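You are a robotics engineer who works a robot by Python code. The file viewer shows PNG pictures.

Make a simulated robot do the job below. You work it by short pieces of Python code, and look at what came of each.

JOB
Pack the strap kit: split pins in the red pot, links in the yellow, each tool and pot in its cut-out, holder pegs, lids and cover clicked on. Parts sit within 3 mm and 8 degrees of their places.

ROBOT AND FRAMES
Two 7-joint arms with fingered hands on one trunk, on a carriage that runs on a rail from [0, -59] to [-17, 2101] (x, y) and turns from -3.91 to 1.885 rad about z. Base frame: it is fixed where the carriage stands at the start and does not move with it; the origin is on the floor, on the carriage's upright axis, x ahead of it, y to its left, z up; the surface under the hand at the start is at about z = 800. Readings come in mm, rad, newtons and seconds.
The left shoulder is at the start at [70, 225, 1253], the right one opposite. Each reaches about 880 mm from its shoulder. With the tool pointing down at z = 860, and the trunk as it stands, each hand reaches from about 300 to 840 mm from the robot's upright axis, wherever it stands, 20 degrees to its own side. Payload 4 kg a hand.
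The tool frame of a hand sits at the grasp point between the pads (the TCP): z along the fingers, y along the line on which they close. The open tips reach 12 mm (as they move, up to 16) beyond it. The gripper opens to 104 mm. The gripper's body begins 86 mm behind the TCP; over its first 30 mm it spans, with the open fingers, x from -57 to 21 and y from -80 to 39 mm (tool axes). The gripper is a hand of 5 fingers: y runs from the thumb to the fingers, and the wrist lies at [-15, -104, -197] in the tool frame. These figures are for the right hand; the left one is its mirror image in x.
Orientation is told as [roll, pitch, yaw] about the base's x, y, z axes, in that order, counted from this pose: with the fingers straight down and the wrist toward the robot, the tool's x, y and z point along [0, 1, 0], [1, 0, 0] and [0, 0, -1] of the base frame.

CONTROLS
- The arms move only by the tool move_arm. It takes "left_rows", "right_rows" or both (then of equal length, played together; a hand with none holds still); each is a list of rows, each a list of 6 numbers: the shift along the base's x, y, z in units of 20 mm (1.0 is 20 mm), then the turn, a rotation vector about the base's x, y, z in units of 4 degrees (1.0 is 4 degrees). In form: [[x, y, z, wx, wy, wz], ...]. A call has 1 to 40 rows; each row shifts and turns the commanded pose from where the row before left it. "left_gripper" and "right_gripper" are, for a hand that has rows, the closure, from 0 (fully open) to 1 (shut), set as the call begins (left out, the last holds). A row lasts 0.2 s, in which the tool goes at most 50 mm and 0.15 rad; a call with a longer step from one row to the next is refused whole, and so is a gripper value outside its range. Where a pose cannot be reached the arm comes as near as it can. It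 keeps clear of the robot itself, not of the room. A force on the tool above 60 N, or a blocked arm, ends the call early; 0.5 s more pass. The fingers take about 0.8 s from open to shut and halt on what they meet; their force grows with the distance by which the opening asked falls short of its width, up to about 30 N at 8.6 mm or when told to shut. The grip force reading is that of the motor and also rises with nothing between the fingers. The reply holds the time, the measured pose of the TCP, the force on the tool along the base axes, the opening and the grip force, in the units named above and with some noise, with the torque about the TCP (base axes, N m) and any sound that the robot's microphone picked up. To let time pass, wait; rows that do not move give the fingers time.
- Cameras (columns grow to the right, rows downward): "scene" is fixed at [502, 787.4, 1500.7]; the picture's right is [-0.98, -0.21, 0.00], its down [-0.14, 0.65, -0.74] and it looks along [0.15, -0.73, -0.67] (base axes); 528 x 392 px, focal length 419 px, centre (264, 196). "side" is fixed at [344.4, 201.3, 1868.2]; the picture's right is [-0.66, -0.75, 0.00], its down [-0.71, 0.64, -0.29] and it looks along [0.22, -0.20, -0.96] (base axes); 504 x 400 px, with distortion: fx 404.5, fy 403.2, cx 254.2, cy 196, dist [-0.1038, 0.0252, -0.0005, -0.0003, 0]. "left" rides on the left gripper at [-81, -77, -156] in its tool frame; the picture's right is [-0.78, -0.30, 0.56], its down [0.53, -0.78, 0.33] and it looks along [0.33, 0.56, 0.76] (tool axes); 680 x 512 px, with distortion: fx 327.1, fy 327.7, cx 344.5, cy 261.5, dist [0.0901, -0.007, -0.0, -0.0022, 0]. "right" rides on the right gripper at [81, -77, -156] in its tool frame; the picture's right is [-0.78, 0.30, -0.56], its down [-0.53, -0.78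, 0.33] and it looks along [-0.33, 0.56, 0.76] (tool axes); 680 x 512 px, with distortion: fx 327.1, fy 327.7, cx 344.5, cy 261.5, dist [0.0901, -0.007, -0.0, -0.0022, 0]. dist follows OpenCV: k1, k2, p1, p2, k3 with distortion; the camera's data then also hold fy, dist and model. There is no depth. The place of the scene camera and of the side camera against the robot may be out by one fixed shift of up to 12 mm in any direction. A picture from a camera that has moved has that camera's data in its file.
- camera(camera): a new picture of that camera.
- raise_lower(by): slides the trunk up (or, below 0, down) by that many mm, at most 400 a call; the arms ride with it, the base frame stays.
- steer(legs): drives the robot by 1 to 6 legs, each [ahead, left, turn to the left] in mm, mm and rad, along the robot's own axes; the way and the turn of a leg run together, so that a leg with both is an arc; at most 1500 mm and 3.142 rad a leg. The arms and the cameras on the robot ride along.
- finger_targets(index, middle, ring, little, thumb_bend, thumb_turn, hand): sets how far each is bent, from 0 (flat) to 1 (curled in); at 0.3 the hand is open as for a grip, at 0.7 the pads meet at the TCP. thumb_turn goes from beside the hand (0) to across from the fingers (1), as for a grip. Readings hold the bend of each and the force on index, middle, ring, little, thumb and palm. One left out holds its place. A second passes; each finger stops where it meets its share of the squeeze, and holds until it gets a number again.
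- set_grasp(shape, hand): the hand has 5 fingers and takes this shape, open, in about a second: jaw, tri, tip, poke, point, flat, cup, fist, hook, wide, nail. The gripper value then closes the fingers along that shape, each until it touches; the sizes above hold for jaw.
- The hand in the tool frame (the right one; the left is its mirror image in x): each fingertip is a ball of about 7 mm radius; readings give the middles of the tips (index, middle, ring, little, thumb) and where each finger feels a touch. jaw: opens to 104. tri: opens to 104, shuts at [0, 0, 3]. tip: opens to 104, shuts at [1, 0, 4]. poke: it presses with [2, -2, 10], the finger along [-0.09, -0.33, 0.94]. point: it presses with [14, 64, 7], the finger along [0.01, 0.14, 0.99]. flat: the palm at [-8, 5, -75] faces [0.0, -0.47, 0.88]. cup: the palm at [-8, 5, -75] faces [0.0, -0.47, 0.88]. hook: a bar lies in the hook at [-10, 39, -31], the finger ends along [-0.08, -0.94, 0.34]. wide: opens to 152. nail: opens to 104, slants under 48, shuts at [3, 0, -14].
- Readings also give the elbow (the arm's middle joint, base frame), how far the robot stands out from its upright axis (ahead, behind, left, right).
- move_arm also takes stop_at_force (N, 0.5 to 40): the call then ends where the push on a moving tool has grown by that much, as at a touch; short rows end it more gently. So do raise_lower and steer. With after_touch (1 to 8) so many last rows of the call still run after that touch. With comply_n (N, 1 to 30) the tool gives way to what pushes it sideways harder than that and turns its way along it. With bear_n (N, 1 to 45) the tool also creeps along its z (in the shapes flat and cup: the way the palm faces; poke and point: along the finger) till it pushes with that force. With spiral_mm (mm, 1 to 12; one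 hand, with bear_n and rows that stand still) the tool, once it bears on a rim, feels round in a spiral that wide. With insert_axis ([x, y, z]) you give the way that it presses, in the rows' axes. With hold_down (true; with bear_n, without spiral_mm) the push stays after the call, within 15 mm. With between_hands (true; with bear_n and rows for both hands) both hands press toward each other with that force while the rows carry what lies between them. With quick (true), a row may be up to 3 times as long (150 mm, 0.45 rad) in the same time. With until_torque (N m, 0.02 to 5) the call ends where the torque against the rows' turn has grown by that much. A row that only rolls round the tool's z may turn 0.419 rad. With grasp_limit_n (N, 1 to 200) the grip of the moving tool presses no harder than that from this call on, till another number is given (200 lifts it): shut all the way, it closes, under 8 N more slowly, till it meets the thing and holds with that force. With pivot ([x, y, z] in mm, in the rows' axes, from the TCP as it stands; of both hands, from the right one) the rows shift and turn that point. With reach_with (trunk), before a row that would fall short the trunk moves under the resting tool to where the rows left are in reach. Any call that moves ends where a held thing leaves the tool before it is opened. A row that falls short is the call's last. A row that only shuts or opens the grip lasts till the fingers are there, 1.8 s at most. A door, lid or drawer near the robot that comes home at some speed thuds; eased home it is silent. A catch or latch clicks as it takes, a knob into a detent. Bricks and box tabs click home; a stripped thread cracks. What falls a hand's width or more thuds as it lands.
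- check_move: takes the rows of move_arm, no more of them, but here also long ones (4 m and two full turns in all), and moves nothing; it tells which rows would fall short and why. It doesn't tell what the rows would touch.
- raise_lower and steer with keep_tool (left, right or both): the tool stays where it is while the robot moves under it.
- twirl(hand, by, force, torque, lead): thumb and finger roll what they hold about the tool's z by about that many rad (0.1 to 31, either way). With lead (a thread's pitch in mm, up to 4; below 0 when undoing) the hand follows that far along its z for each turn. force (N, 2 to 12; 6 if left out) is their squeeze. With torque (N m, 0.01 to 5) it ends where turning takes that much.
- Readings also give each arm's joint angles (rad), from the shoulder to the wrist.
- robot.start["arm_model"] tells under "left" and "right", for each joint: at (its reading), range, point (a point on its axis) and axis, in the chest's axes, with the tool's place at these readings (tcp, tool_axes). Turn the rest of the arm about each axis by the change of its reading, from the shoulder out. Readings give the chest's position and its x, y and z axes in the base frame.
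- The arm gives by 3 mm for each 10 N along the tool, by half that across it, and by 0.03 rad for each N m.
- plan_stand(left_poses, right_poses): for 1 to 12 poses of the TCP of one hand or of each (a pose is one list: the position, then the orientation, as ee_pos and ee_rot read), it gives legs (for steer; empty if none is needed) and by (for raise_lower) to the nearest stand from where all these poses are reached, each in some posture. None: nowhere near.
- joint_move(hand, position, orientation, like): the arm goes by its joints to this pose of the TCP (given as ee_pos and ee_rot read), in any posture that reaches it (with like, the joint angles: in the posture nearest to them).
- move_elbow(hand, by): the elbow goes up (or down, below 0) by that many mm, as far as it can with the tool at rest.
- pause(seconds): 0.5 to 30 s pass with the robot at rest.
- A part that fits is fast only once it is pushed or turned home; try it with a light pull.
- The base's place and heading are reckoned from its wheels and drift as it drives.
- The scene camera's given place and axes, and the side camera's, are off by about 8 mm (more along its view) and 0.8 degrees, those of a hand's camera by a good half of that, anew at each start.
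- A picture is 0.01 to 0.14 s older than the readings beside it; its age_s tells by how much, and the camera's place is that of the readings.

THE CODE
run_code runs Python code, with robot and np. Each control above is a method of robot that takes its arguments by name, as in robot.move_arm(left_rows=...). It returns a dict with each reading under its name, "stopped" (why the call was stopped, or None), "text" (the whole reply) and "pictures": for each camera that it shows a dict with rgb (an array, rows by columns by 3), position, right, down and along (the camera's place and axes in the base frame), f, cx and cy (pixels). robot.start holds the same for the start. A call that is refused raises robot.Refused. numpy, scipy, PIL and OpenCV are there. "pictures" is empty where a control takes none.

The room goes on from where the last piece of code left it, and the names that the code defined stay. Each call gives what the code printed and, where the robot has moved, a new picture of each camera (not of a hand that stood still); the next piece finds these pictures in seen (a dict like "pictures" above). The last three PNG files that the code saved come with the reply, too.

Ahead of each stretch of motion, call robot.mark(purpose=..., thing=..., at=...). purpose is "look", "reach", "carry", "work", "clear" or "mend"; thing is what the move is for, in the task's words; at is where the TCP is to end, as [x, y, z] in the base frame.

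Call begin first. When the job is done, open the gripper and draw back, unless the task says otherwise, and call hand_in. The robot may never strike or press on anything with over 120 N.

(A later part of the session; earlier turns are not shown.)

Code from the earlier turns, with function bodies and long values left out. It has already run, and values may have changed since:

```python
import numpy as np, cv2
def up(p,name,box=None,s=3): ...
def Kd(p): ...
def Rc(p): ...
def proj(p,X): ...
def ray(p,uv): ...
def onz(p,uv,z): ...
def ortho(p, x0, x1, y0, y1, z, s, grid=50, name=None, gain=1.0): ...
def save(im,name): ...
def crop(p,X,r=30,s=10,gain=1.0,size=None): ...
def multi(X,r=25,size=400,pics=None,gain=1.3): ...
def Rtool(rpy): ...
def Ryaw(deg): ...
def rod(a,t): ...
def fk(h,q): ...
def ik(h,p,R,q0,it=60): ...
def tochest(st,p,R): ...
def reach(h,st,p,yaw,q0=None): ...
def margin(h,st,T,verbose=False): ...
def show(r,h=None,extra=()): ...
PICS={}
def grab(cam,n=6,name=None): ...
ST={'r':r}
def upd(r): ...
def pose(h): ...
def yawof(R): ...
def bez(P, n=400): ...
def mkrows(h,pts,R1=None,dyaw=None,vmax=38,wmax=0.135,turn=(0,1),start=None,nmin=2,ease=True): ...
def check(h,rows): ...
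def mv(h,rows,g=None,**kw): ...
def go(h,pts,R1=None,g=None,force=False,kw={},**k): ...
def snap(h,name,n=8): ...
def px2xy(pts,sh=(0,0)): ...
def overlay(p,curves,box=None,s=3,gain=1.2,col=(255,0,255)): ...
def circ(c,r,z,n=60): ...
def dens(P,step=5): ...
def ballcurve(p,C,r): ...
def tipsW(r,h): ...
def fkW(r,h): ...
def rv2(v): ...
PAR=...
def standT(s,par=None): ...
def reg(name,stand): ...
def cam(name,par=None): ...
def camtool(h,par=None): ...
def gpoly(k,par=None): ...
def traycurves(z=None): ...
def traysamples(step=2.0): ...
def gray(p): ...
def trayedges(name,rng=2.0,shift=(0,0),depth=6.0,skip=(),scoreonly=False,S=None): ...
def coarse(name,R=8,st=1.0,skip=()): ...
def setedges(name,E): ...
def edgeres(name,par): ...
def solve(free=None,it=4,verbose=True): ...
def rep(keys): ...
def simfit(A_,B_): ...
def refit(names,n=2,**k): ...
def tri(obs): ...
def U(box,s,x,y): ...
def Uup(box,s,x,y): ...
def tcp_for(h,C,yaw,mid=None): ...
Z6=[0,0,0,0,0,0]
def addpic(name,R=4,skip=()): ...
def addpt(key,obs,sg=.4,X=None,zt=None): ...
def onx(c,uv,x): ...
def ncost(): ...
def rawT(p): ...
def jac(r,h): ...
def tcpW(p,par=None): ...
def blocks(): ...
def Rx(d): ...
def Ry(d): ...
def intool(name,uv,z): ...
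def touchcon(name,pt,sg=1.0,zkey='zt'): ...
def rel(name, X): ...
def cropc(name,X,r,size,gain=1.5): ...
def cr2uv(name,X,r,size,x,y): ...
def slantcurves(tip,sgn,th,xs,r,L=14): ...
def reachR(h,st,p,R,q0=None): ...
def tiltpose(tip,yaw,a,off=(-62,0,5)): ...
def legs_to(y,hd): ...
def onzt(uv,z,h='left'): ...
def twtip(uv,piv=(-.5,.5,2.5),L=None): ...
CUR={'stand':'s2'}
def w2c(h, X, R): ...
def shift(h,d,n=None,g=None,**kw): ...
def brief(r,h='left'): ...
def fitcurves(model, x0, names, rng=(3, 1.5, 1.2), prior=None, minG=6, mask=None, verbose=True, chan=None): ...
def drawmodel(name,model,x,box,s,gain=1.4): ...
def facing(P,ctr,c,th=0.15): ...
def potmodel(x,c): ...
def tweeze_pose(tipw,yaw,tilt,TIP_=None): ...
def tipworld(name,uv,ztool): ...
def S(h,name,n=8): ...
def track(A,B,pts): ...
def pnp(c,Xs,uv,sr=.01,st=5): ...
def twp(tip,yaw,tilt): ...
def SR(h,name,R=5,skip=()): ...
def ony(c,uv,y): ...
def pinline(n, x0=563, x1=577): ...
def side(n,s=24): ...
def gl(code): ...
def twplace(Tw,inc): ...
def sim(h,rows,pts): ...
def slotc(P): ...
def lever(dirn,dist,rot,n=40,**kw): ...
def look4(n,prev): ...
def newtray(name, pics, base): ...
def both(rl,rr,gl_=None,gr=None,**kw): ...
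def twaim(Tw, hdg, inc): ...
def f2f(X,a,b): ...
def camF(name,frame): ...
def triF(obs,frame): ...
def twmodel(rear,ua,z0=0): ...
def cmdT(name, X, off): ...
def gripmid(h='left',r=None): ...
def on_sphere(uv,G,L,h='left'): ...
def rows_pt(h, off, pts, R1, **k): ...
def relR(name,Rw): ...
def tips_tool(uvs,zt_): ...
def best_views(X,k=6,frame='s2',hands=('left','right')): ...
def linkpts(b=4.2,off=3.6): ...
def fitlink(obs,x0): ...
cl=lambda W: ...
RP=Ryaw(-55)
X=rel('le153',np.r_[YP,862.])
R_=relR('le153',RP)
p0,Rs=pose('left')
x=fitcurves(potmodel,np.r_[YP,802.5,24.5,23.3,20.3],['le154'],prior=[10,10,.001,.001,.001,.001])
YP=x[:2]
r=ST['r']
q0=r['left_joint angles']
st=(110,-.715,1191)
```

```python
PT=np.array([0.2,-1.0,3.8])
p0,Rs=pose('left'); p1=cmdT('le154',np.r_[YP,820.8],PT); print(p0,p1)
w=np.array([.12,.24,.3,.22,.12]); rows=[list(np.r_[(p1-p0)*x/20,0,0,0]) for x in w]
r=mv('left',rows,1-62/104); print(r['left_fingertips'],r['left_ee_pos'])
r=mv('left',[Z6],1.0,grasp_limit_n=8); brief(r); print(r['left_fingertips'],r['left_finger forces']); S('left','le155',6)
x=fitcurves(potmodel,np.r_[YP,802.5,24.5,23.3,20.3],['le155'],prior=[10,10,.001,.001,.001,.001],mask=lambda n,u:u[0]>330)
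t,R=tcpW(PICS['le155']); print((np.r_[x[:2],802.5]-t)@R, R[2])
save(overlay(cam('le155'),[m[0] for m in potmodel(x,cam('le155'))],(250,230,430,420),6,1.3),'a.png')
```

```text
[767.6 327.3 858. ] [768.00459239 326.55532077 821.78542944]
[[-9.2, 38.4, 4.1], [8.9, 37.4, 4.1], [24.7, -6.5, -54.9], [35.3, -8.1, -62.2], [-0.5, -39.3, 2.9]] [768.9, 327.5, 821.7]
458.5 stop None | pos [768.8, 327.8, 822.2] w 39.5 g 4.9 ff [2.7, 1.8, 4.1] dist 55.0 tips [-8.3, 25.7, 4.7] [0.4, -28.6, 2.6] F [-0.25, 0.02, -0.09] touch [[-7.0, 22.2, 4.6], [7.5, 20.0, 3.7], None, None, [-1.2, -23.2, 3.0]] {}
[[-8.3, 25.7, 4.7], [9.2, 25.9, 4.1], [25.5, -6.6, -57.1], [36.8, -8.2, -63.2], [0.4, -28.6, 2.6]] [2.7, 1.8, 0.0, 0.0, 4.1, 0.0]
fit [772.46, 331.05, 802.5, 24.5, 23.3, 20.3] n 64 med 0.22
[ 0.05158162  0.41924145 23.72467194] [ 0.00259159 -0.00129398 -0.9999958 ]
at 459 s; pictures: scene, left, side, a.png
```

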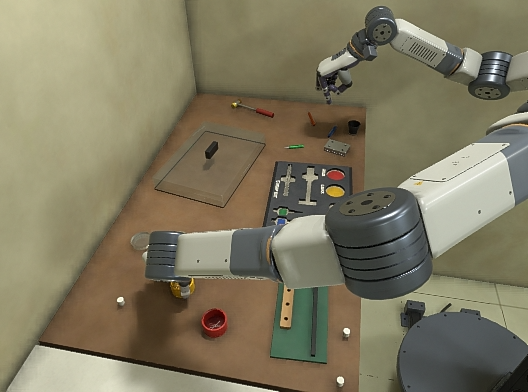

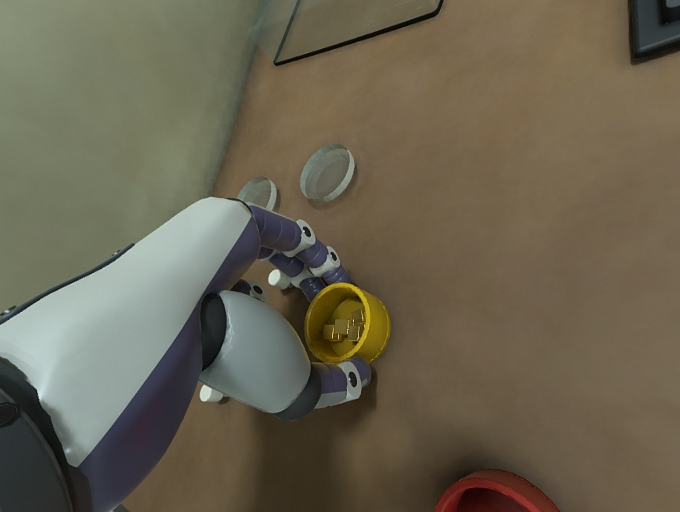

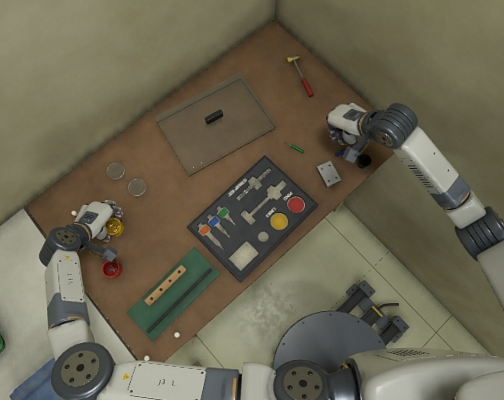

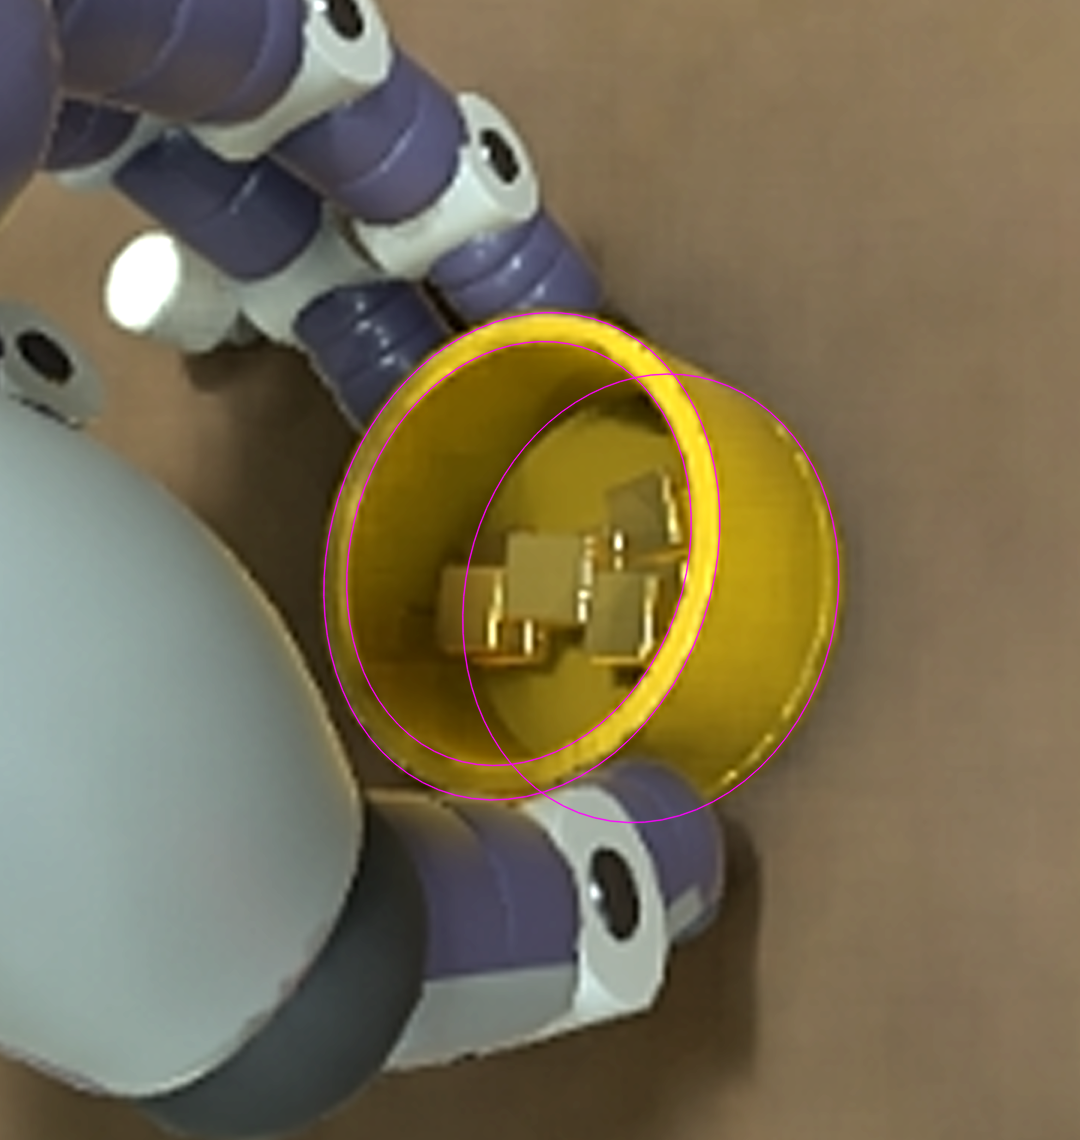

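```python
PB=np.array([-.4,-.2,22.6]); CUR['stand']='T2'
RC=Ryaw(-130); X,R_=w2c('left',np.r_[PAR['circ_ye'][:2],823.]-RC@PB,RC); p0,Rs=pose('left')
rows=mkrows('left',[p0+[0,0,60],p0+[-90,-110,50],X+[30,36,44],X],R_,vmax=40,turn=(.08,.9)); print(len(rows),check('left',rows)[:30],sim('left',rows,[PB])[:,0].round().tolist())
robot.mark(purpose='carry',thing='yellow pot',at=(X-[0,0,13]).tolist())
r=mv('left',rows); brief(r); SR('left','le156',skip=('ye','tw'))
def heldpot(name,x0,H=24.5,Ro=23.3,Ri=20.3,mask=None,pr=(1.5,1.5,1.5,.03,.03)):
    t,R=tcpW(PICS[name]); a=np.linspace(0,2*np.pi,72)
    def model(x,c):
        Rt=rv2([x[3],x[4],0]); f=lambda r_,h: t+(x[:3]+np.c_[r_*np.cos(a),r_*np.sin(a),np.full(72,-h)]@Rt.T)@R.T
        ctr=t+R@x[:3]; A_,B_,D_=f(Ro,H),f(Ri,H),f(Ro,.7)
        return [(A_,0,facing(A_,ctr,c)<-.15),(B_,0),(D_,0,facing(D_,ctr,c)>.3)]
    x=fitcurves(model,np.r_[x0,0,0],[name],prior=list(pr),mask=mask)
    return x,t+R@x[:3],[m[0] for m in model(x,cam(name))]
thumbmask=lambda n,u: not(u[1]>355 and u[0]<372)
x,W,cv=heldpot('le156',PB,mask=thumbmask); print(W,PAR['circ_ye'])
save(overlay(cam('le156'),cv+traycurves(),(250,230,430,420),6,1.3),'a.png')
```

```text
14 every row is in reach
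left fin [[768.0, 328.0, 818.0], [760.0, 318.0, 849.0], [735.0, 288.0, 856.0], [710.0, 257.0, 853.0], [685.0, 226.0, 852.0], [660.0, 195.0, 852.0], [634.0, 165.0, 854.0], [609.0, 134.0, 856.0], [584.0, 103.0, 858.0], [559.0, 72.0, 861.0], [534.0, 42.0, 860.0], [509.0, 12.0, 850.0], [493.0, -7.0, 830.0], [487.0, -15.0, 821.0]]
461.8 stop None | pos [487.6, -16.7, 842.1] w 38.8 g 4.9 ff [3.4, 2.4, 5.7] dist 54.0 tips [-8.6, 24.6, 3.9] [0.4, -28.6, 2.6] F [-0.3, 0.1, -0.1] touch [[-8.3, 21.1, 4.1], [6.8, 19.6, 4.3], None, None, [-1.4, -24.0, 3.3]] {}
le156 coarse [18.5  1.  -1. ] 107
le156 coarse [19.1  0.   0. ] 105
le156 [-1.1067e+00  1.2104e+00  1.2151e+00  5.0000e-04  3.5000e-03 -6.2000e-03]
fit [0.17, 0.51, 24.14, 0.01, -0.0] n 117 med 0.2
[494.51359059 -18.47112814 822.25410332] [495.39392087 -17.49709515  24.15839432]
at 462 s; pictures: scene, left, side, a.png
```

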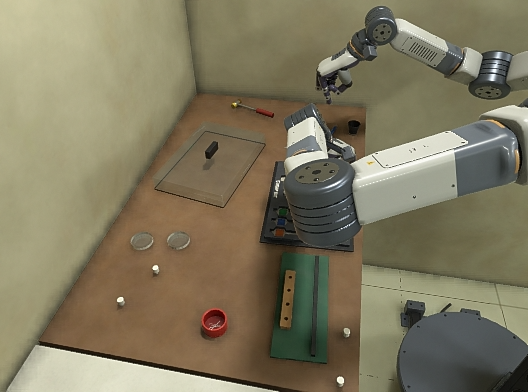

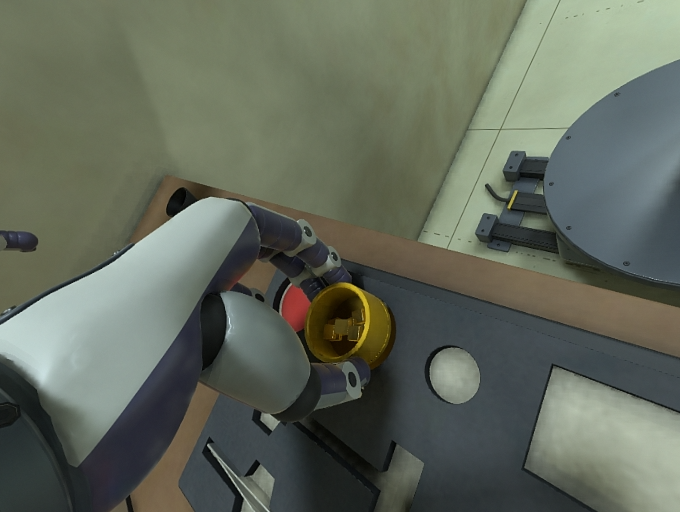

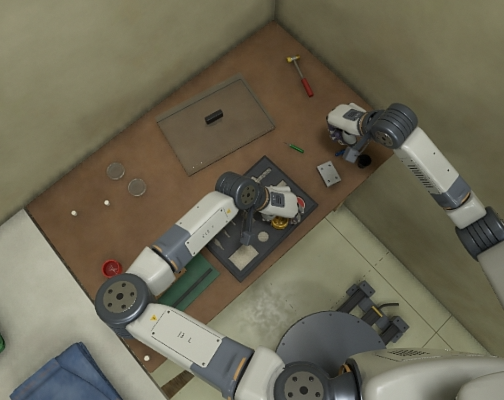

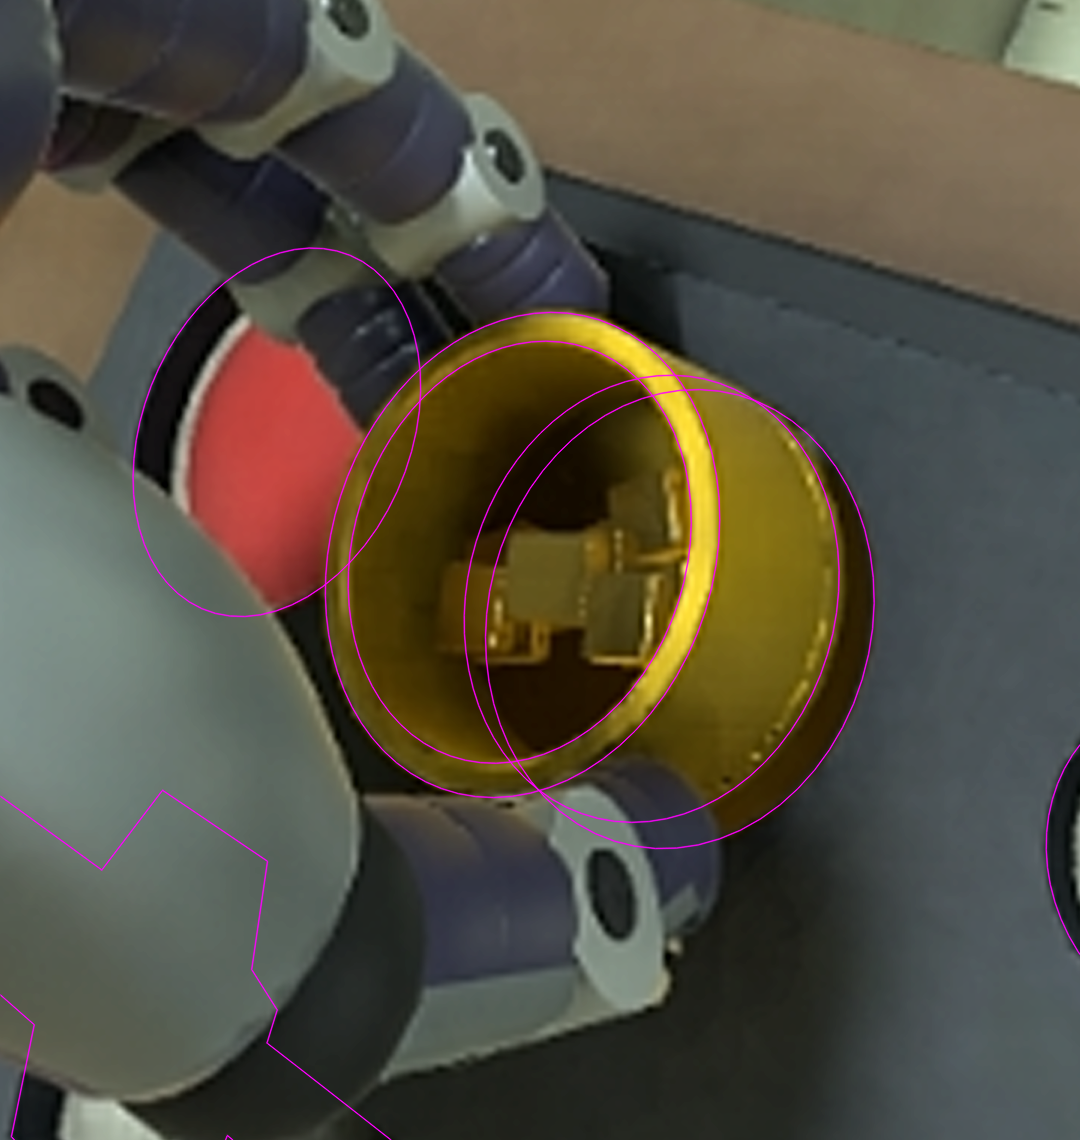

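```python
p0,_=pose('left')
r=mv('left',[[.045,.02,-.1,0,0,0],[0,0,-.15,0,0,0],[0,0,-.2,0,0,0],[0,0,-.15,0,0,0],[0,0,-.12,0,0,0]],stop_at_force=3); brief(r); print(pose('left')[0]-p0); SR('left','le157',skip=('ye','tw'))
x,W,cv=heldpot('le157',x[:3],mask=lambda n,u: thumbmask(n,u) and u[0]<374); print(W)
save(overlay(cam('le157'),[],(250,230,430,420),6,1.5),'a.png')
```

```text
463.1 stop None | pos [488.0, -15.9, 828.7] w 39.0 g 4.7 ff [3.4, 2.5, 5.9] dist 54.0 tips [-8.6, 24.6, 3.9] [0.4, -28.6, 2.6] F [0.2, -0.4, 2.5] touch [[-8.0, 19.8, 4.2], [7.2, 20.1, 4.1], None, None, [-1.8, -24.1, 3.0]] {}
[  0.4   0.8 -13.4]
le157 coarse [17.7  0.  -1. ] 98
le157 coarse [19.5  0.   0. ] 98
le157 [-4.5680e-01  1.3186e+00  1.1829e+00  1.3000e-03  3.0000e-03 -6.0000e-03]
fit [0.49, 0.59, 23.9, 0.01, 0.01] n 95 med 0.17
[495.47136355 -18.18725029 809.19421183]
at 463 s; pictures: scene, left, side, a.png
```

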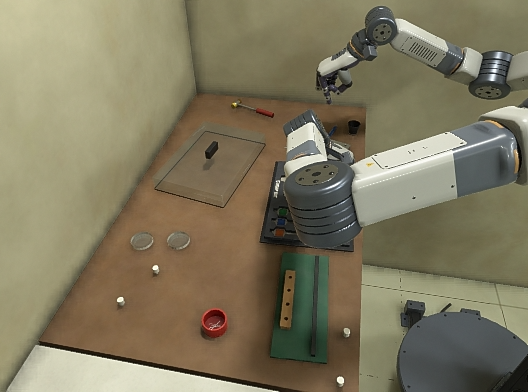

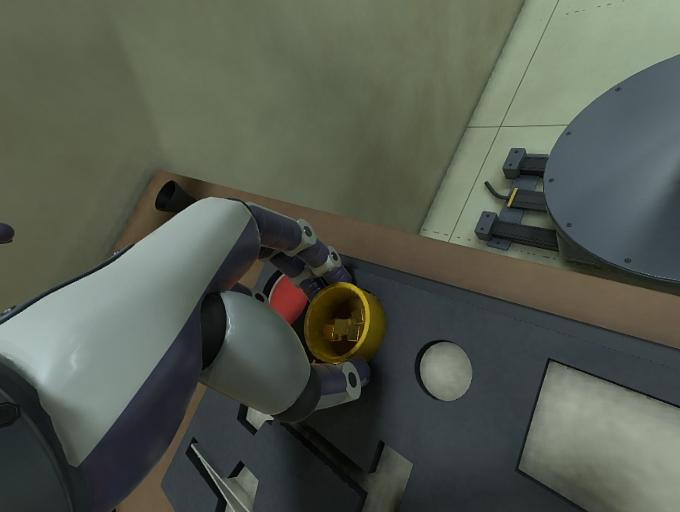

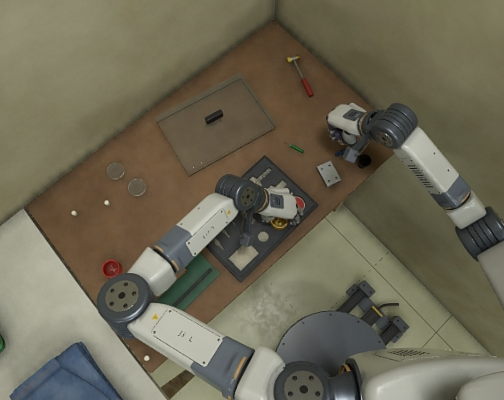

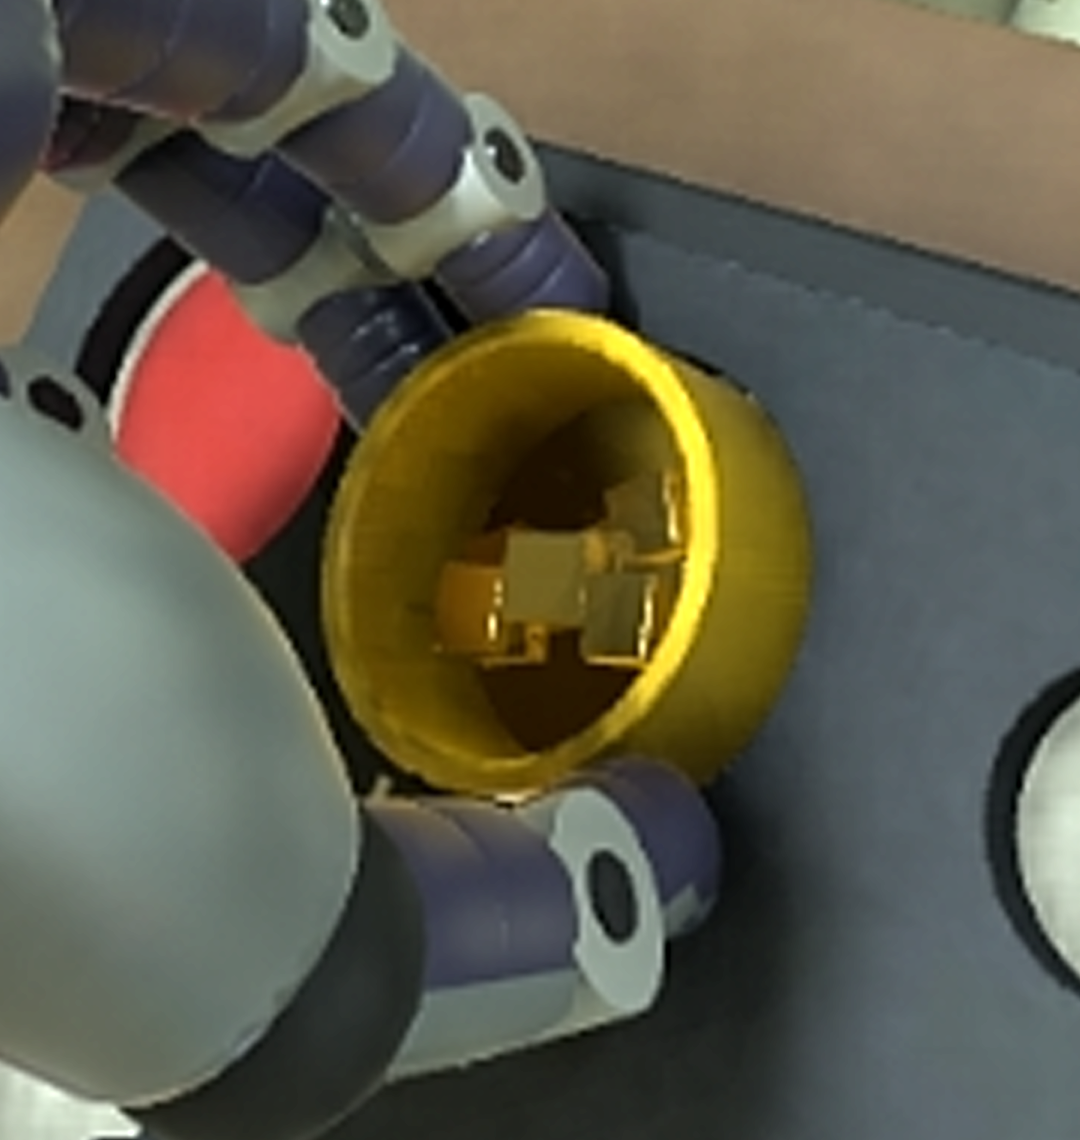

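```python
p0,Rs=pose('left'); robot.mark(purpose='clear',thing='yellow pot',at=(p0+[0,0,35]).tolist())
r=mv('left',[Z6],1-63/104); brief(r)
CUR['stand']='s2'; RP=Ryaw(-85); X,R_=w2c('left',np.array([681.6,399.2,821.3])-RP@PT,RP); p0,Rs=pose('left')
rows=mkrows('left',[p0+[0,0,62],p0+[60,130,46],X+[-50,-110,58],X+[0,0,72],X],R_,vmax=42,turn=(.1,.85)); print(len(rows),check('left',rows)[:30],sim('left',rows,[PT])[:,0].round().tolist())
```

```text
464.6 stop None | pos [488.6, -16.4, 828.0] w 62.1 g 0.1 ff [0.1, 0.1, 0.1] dist 78.2 tips [-9.1, 37.6, 4.0] [-0.2, -40.1, 3.1] F [-0.11, -0.03, 0.6] touch None {}
15 every row is in reach
left fin [[489.0, -16.0, 842.0], [495.0, -4.0, 874.0], [511.0, 32.0, 880.0], [528.0, 69.0, 876.0], [545.0, 106.0, 873.0], [562.0, 143.0, 872.0], [579.0, 180.0, 873.0], [596.0, 216.0, 874.0], [613.0, 253.0, 875.0], [630.0, 290.0, 878.0], [646.0, 327.0, 882.0], [663.0, 364.0, 884.0], [677.0, 394.0, 865.0], [678.0, 397.0, 833.0], [678.0, 397.0, 818.0]]
at 465 s; pictures: scene, left, side
```

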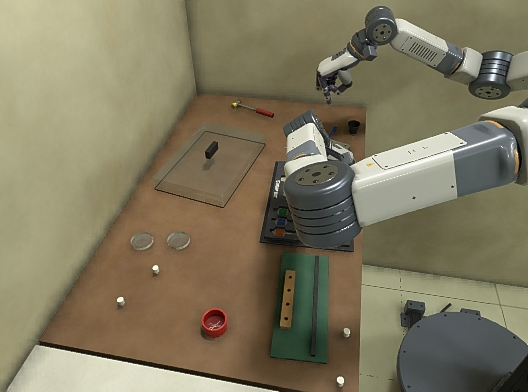

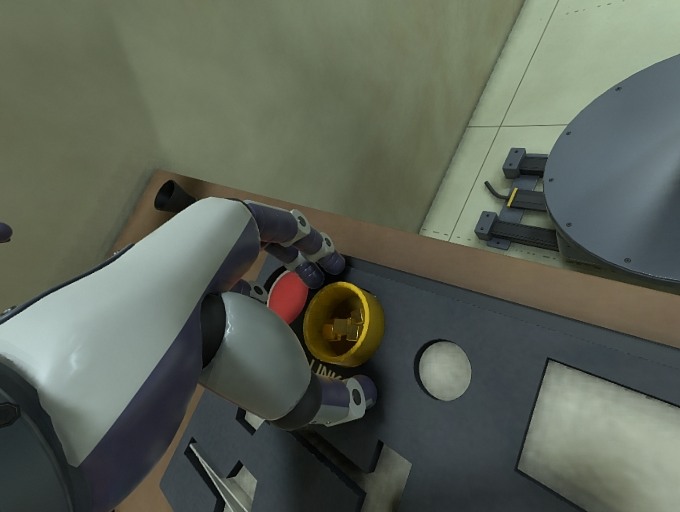

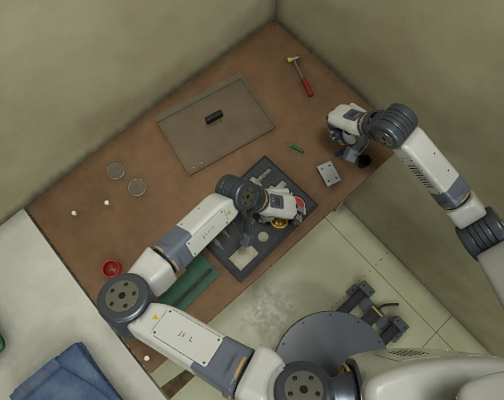

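```python
robot.mark(purpose='reach',thing='red pot',at=X.tolist())
r=mv('left',rows); brief(r); S('left','le158',4)
x=fitcurves(potmodel,[681.4,398.8,802.5,24.5,23.3,20.3],['le158'],prior=[10,10,.001,.001,.001,.001],mask=lambda n,u:u[0]>330 and u[1]<358)
t,R=tcpW(PICS['le158']); e=(np.r_[x[:2],802.5]-t)@R; print(e)
if np.hypot(e[0],e[1])<4 and 20.5<e[2]<25.5:
    r=mv('left',[Z6],1.0,grasp_limit_n=8); brief(r)
S('left','le159',4); x,W,cv=heldpot('le159',PB,mask=thumbmask); print(W)
save(overlay(cam('le159'),cv,(250,230,430,420),5,1.3),'a.png')
```

```text
468.1 stop None | pos [678.3, 398.4, 822.7] w 62.1 g 0.0 ff [0.0, 0.1, 0.2] dist 78.2 tips [-9.1, 37.6, 4.0] [-0.2, -40.1, 3.1] F [0.0, -0.1, -0.1] touch None {}
fit [682.98, 399.94, 802.5, 24.5, 23.3, 20.3] n 62 med 0.18
[ 1.72123222  1.39082081 23.36265072]
469.4 stop None | pos [678.3, 398.2, 823.2] w 39.7 g 8.2 ff [2.0, 2.8, 4.7] dist 55.8 tips [-9.1, 26.1, 3.9] [-0.4, -29.0, 3.7] F [-0.02, 0.13, 0.11] touch [[-7.3, 20.0, 4.6], [8.2, 20.8, 4.3], None, None, [1.4, -23.7, 3.2]] {}
fit [2.02, 0.1, 24.31, 0.01, 0.0] n 102 med 0.16
[683.15618822 401.09430035 802.05880437]
at 469 s; pictures: scene, left, side, a.png
```

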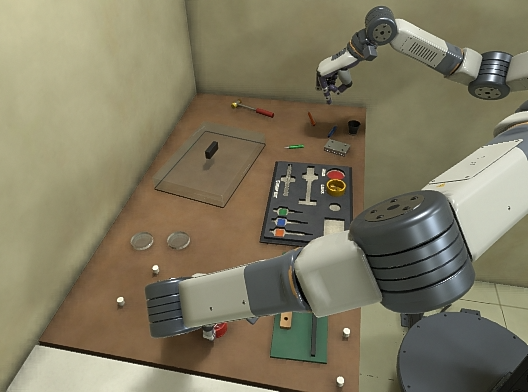

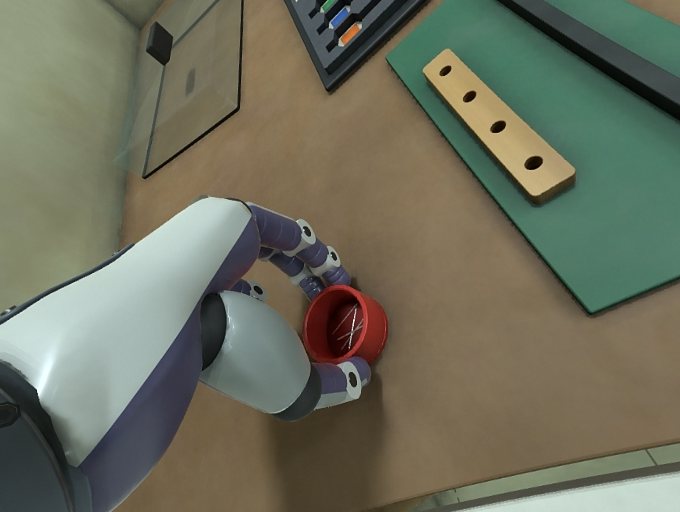

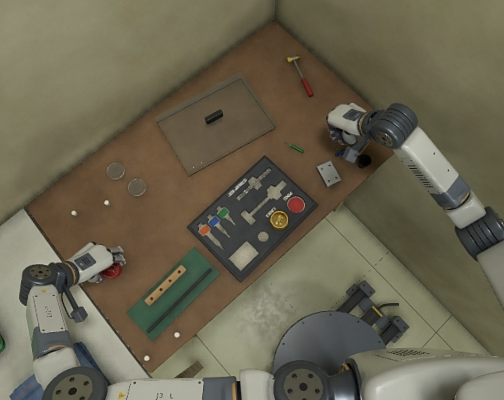

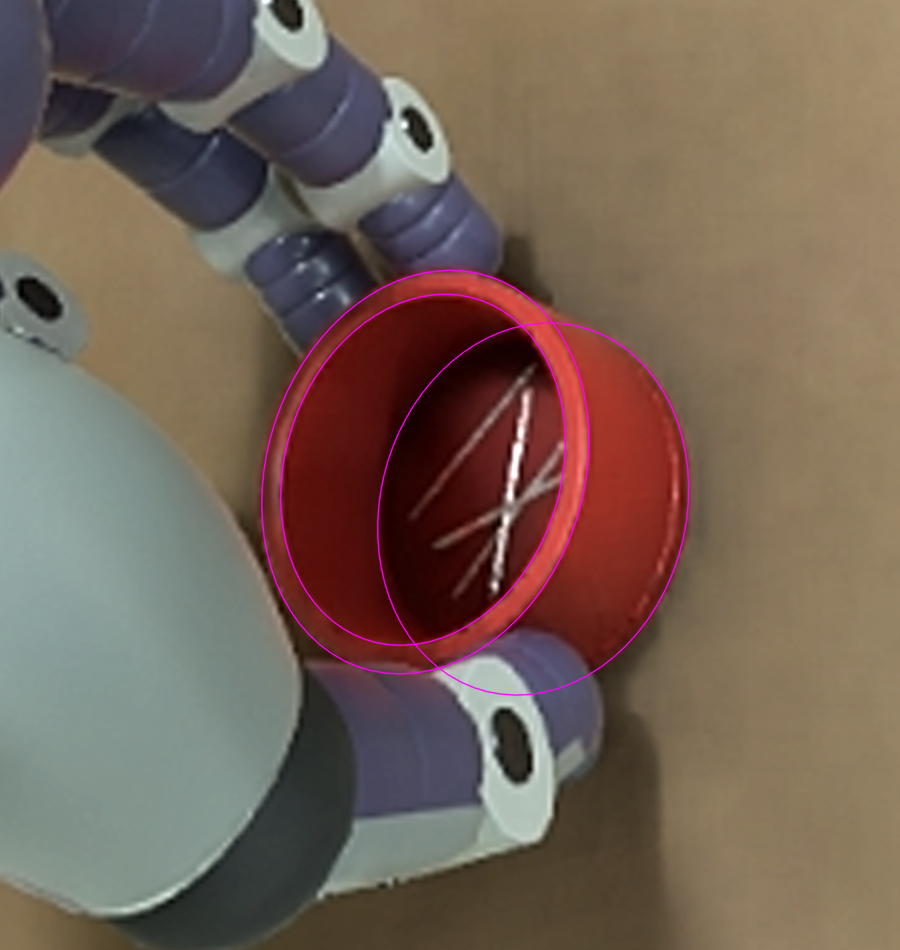

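```python
PB=np.array([1.5,-.4,23.2]); CUR['stand']='T2'
RC=Ryaw(-132); X,R_=w2c('left',np.r_[PAR['circ_re'][:2],823.]-RC@PB,RC); p0,Rs=pose('left')
rows=mkrows('left',[p0+[0,0,62],p0+[-30,-150,52],X+[70,110,44],X+[6,0,52],X],R_,vmax=40,turn=(.08,.88)); print(len(rows),check('left',rows)[:30],sim('left',rows,[PB])[:,0].round().tolist())
robot.mark(purpose='carry',thing='red pot',at=(X-[0,0,13]).tolist())
r=mv('left',rows); brief(r); SR('left','le160',skip=('ye','tw','re'))
x,W,cv=heldpot('le160',PB,mask=thumbmask); print(W,PAR['circ_re'])
save(overlay(cam('le160'),cv+traycurves(),(250,230,520,450),5,1.3),'a.png')
```

```text
17 every row is in reach
left fin [[679.0, 399.0, 817.0], [677.0, 389.0, 849.0], [670.0, 353.0, 858.0], [663.0, 315.0, 856.0], [655.0, 277.0, 854.0], [644.0, 240.0, 854.0], [631.0, 204.0, 855.0], [617.0, 168.0, 856.0], [603.0, 133.0, 858.0], [588.0, 97.0, 860.0], [573.0, 62.0, 863.0], [557.0, 27.0, 865.0], [539.0, -7.0, 867.0], [520.0, -41.0, 869.0], [500.0, -72.0, 861.0], [492.0, -81.0, 834.0], [491.0, -81.0, 820.0]]
473.3 stop None | pos [489.3, -81.9, 843.1] w 39.0 g 7.4 ff [3.5, 4.0, 7.0] dist 53.6 tips [-9.4, 24.7, 4.0] [0.2, -28.0, 3.4] F [-0.6, -0.3, -0.6] touch [[-7.0, 20.2, 3.7], [8.5, 20.9, 3.2], None, None, [1.5, -23.5, 2.1]] {}
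le160 coarse [ 7.7  1.5 -2. ] 20
le160 coarse [7.8 0.5 0. ] 21
le160 [-9.4630e-01  1.6816e+00 -5.9670e-01  1.1000e-03  9.0000e-04 -3.7000e-03]
fit [2.12, -0.33, 23.28, 0.02, -0.0] n 109 med 0.22
[496.9398187  -83.81543565 822.4956303 ] [497.58899836 -83.55222073  24.10384975]
at 473 s; pictures: scene, left, side, a.png
```

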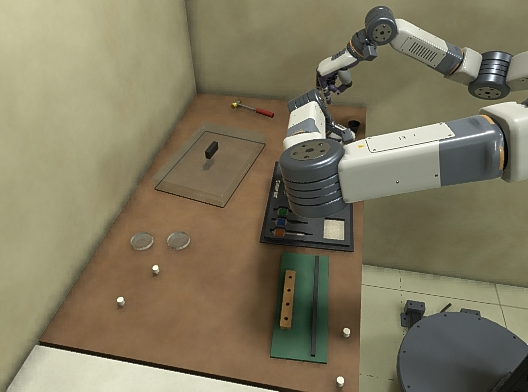

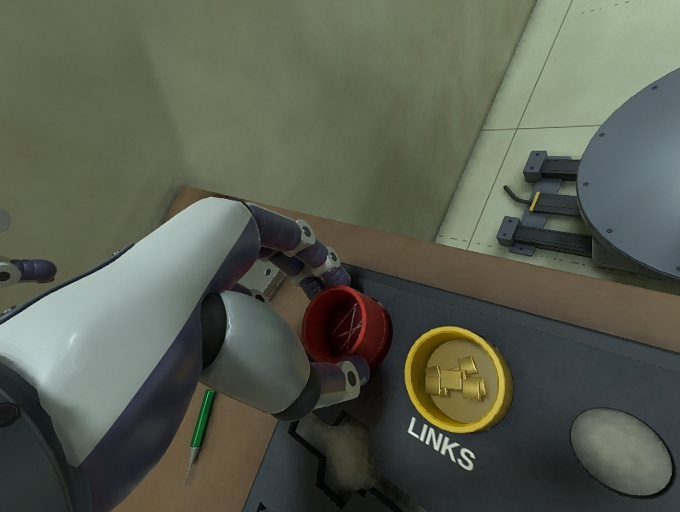

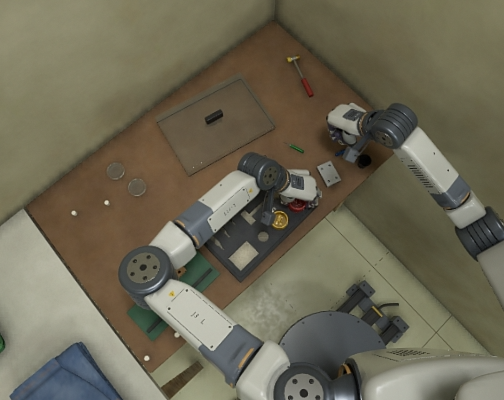

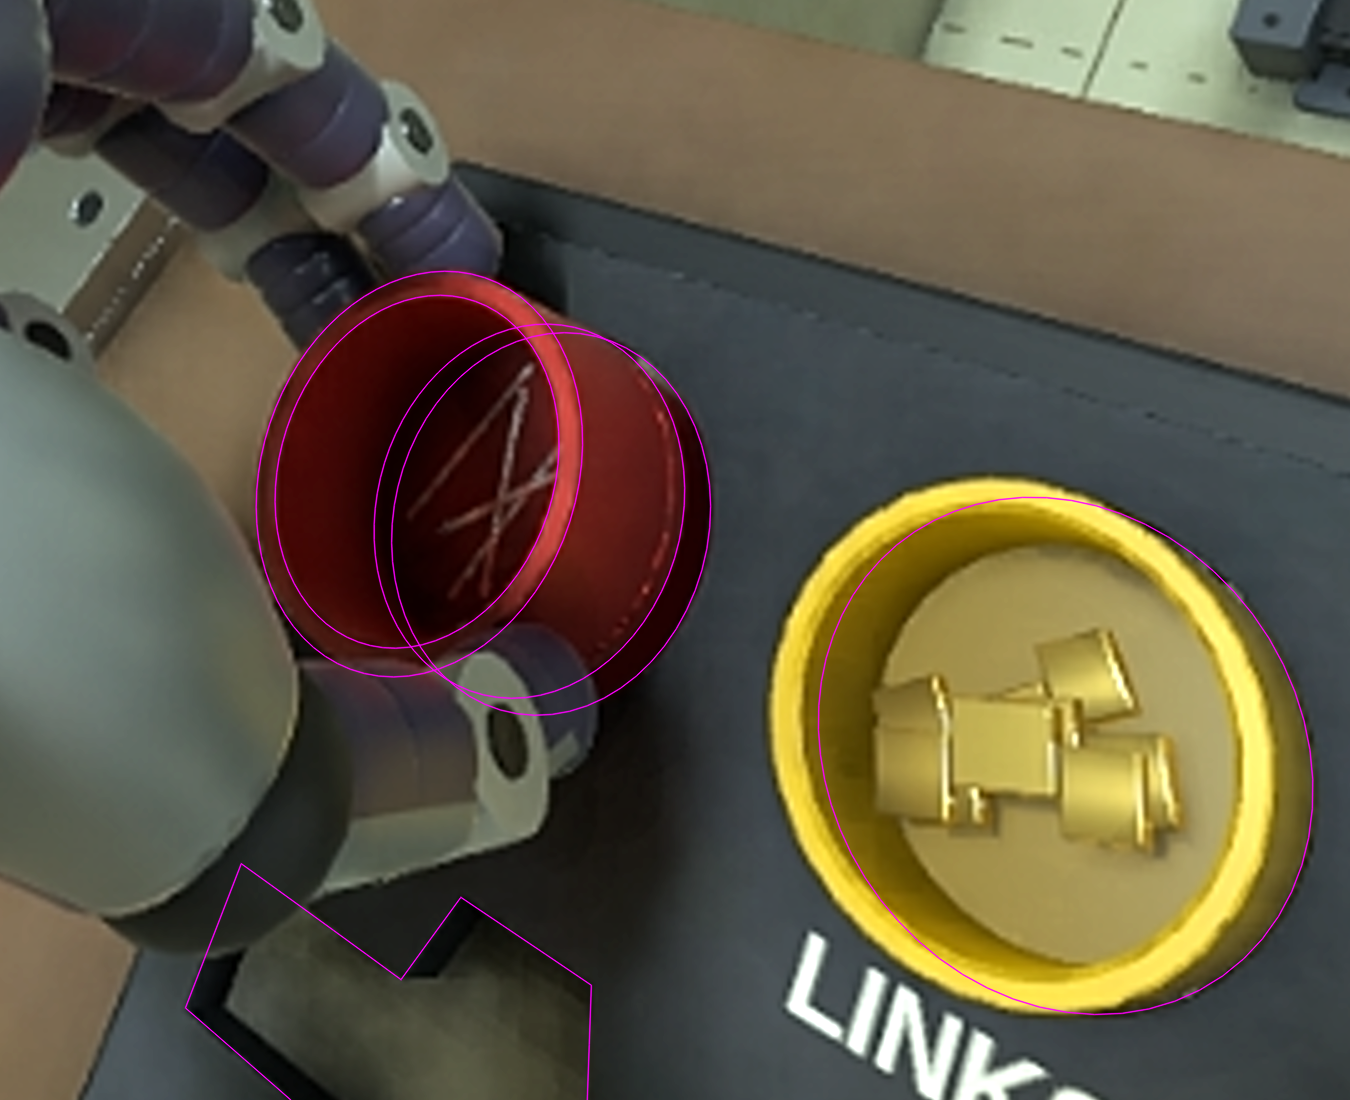

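```python
p0,_=pose('left')
r=mv('left',[[.035,.0,-.1,0,0,0],[0,0,-.15,0,0,0],[0,0,-.2,0,0,0],[0,0,-.15,0,0,0],[0,0,-.12,0,0,0]],stop_at_force=3); brief(r); print(pose('left')[0]-p0); S('left','le161',4)
x,W,cv=heldpot('le161',x[:3],mask=lambda n,u: thumbmask(n,u) and u[0]<372); print(W)
save(overlay(cam('le161'),[],(250,230,520,450),5,1.5),'a.png')
```

```text
475.1 stop stopped in row 5 (left hand): the force on the tool changed by as much as was asked; the commanded pose now lies on the row's line, as far along as the tool got | pos [490.2, -82.0, 829.8] w 39.0 g 8.0 ff [3.4, 4.2, 7.2] dist 53.6 tips [-9.4, 24.7, 4.0] [0.2, -28.0, 3.4] F [0.3, -1.2, 0.0] touch [[-6.4, 19.7, 4.3], [7.5, 20.4, 4.1], None, None, [1.9, -22.9, 3.1]] {}
[  0.9  -0.1 -13.3]
fit [2.11, -1.13, 22.47, 0.04, 0.0] n 90 med 0.19
[499.02207003 -85.02424403 810.58717934]
at 475 s; pictures: scene, left, side, a.png
```

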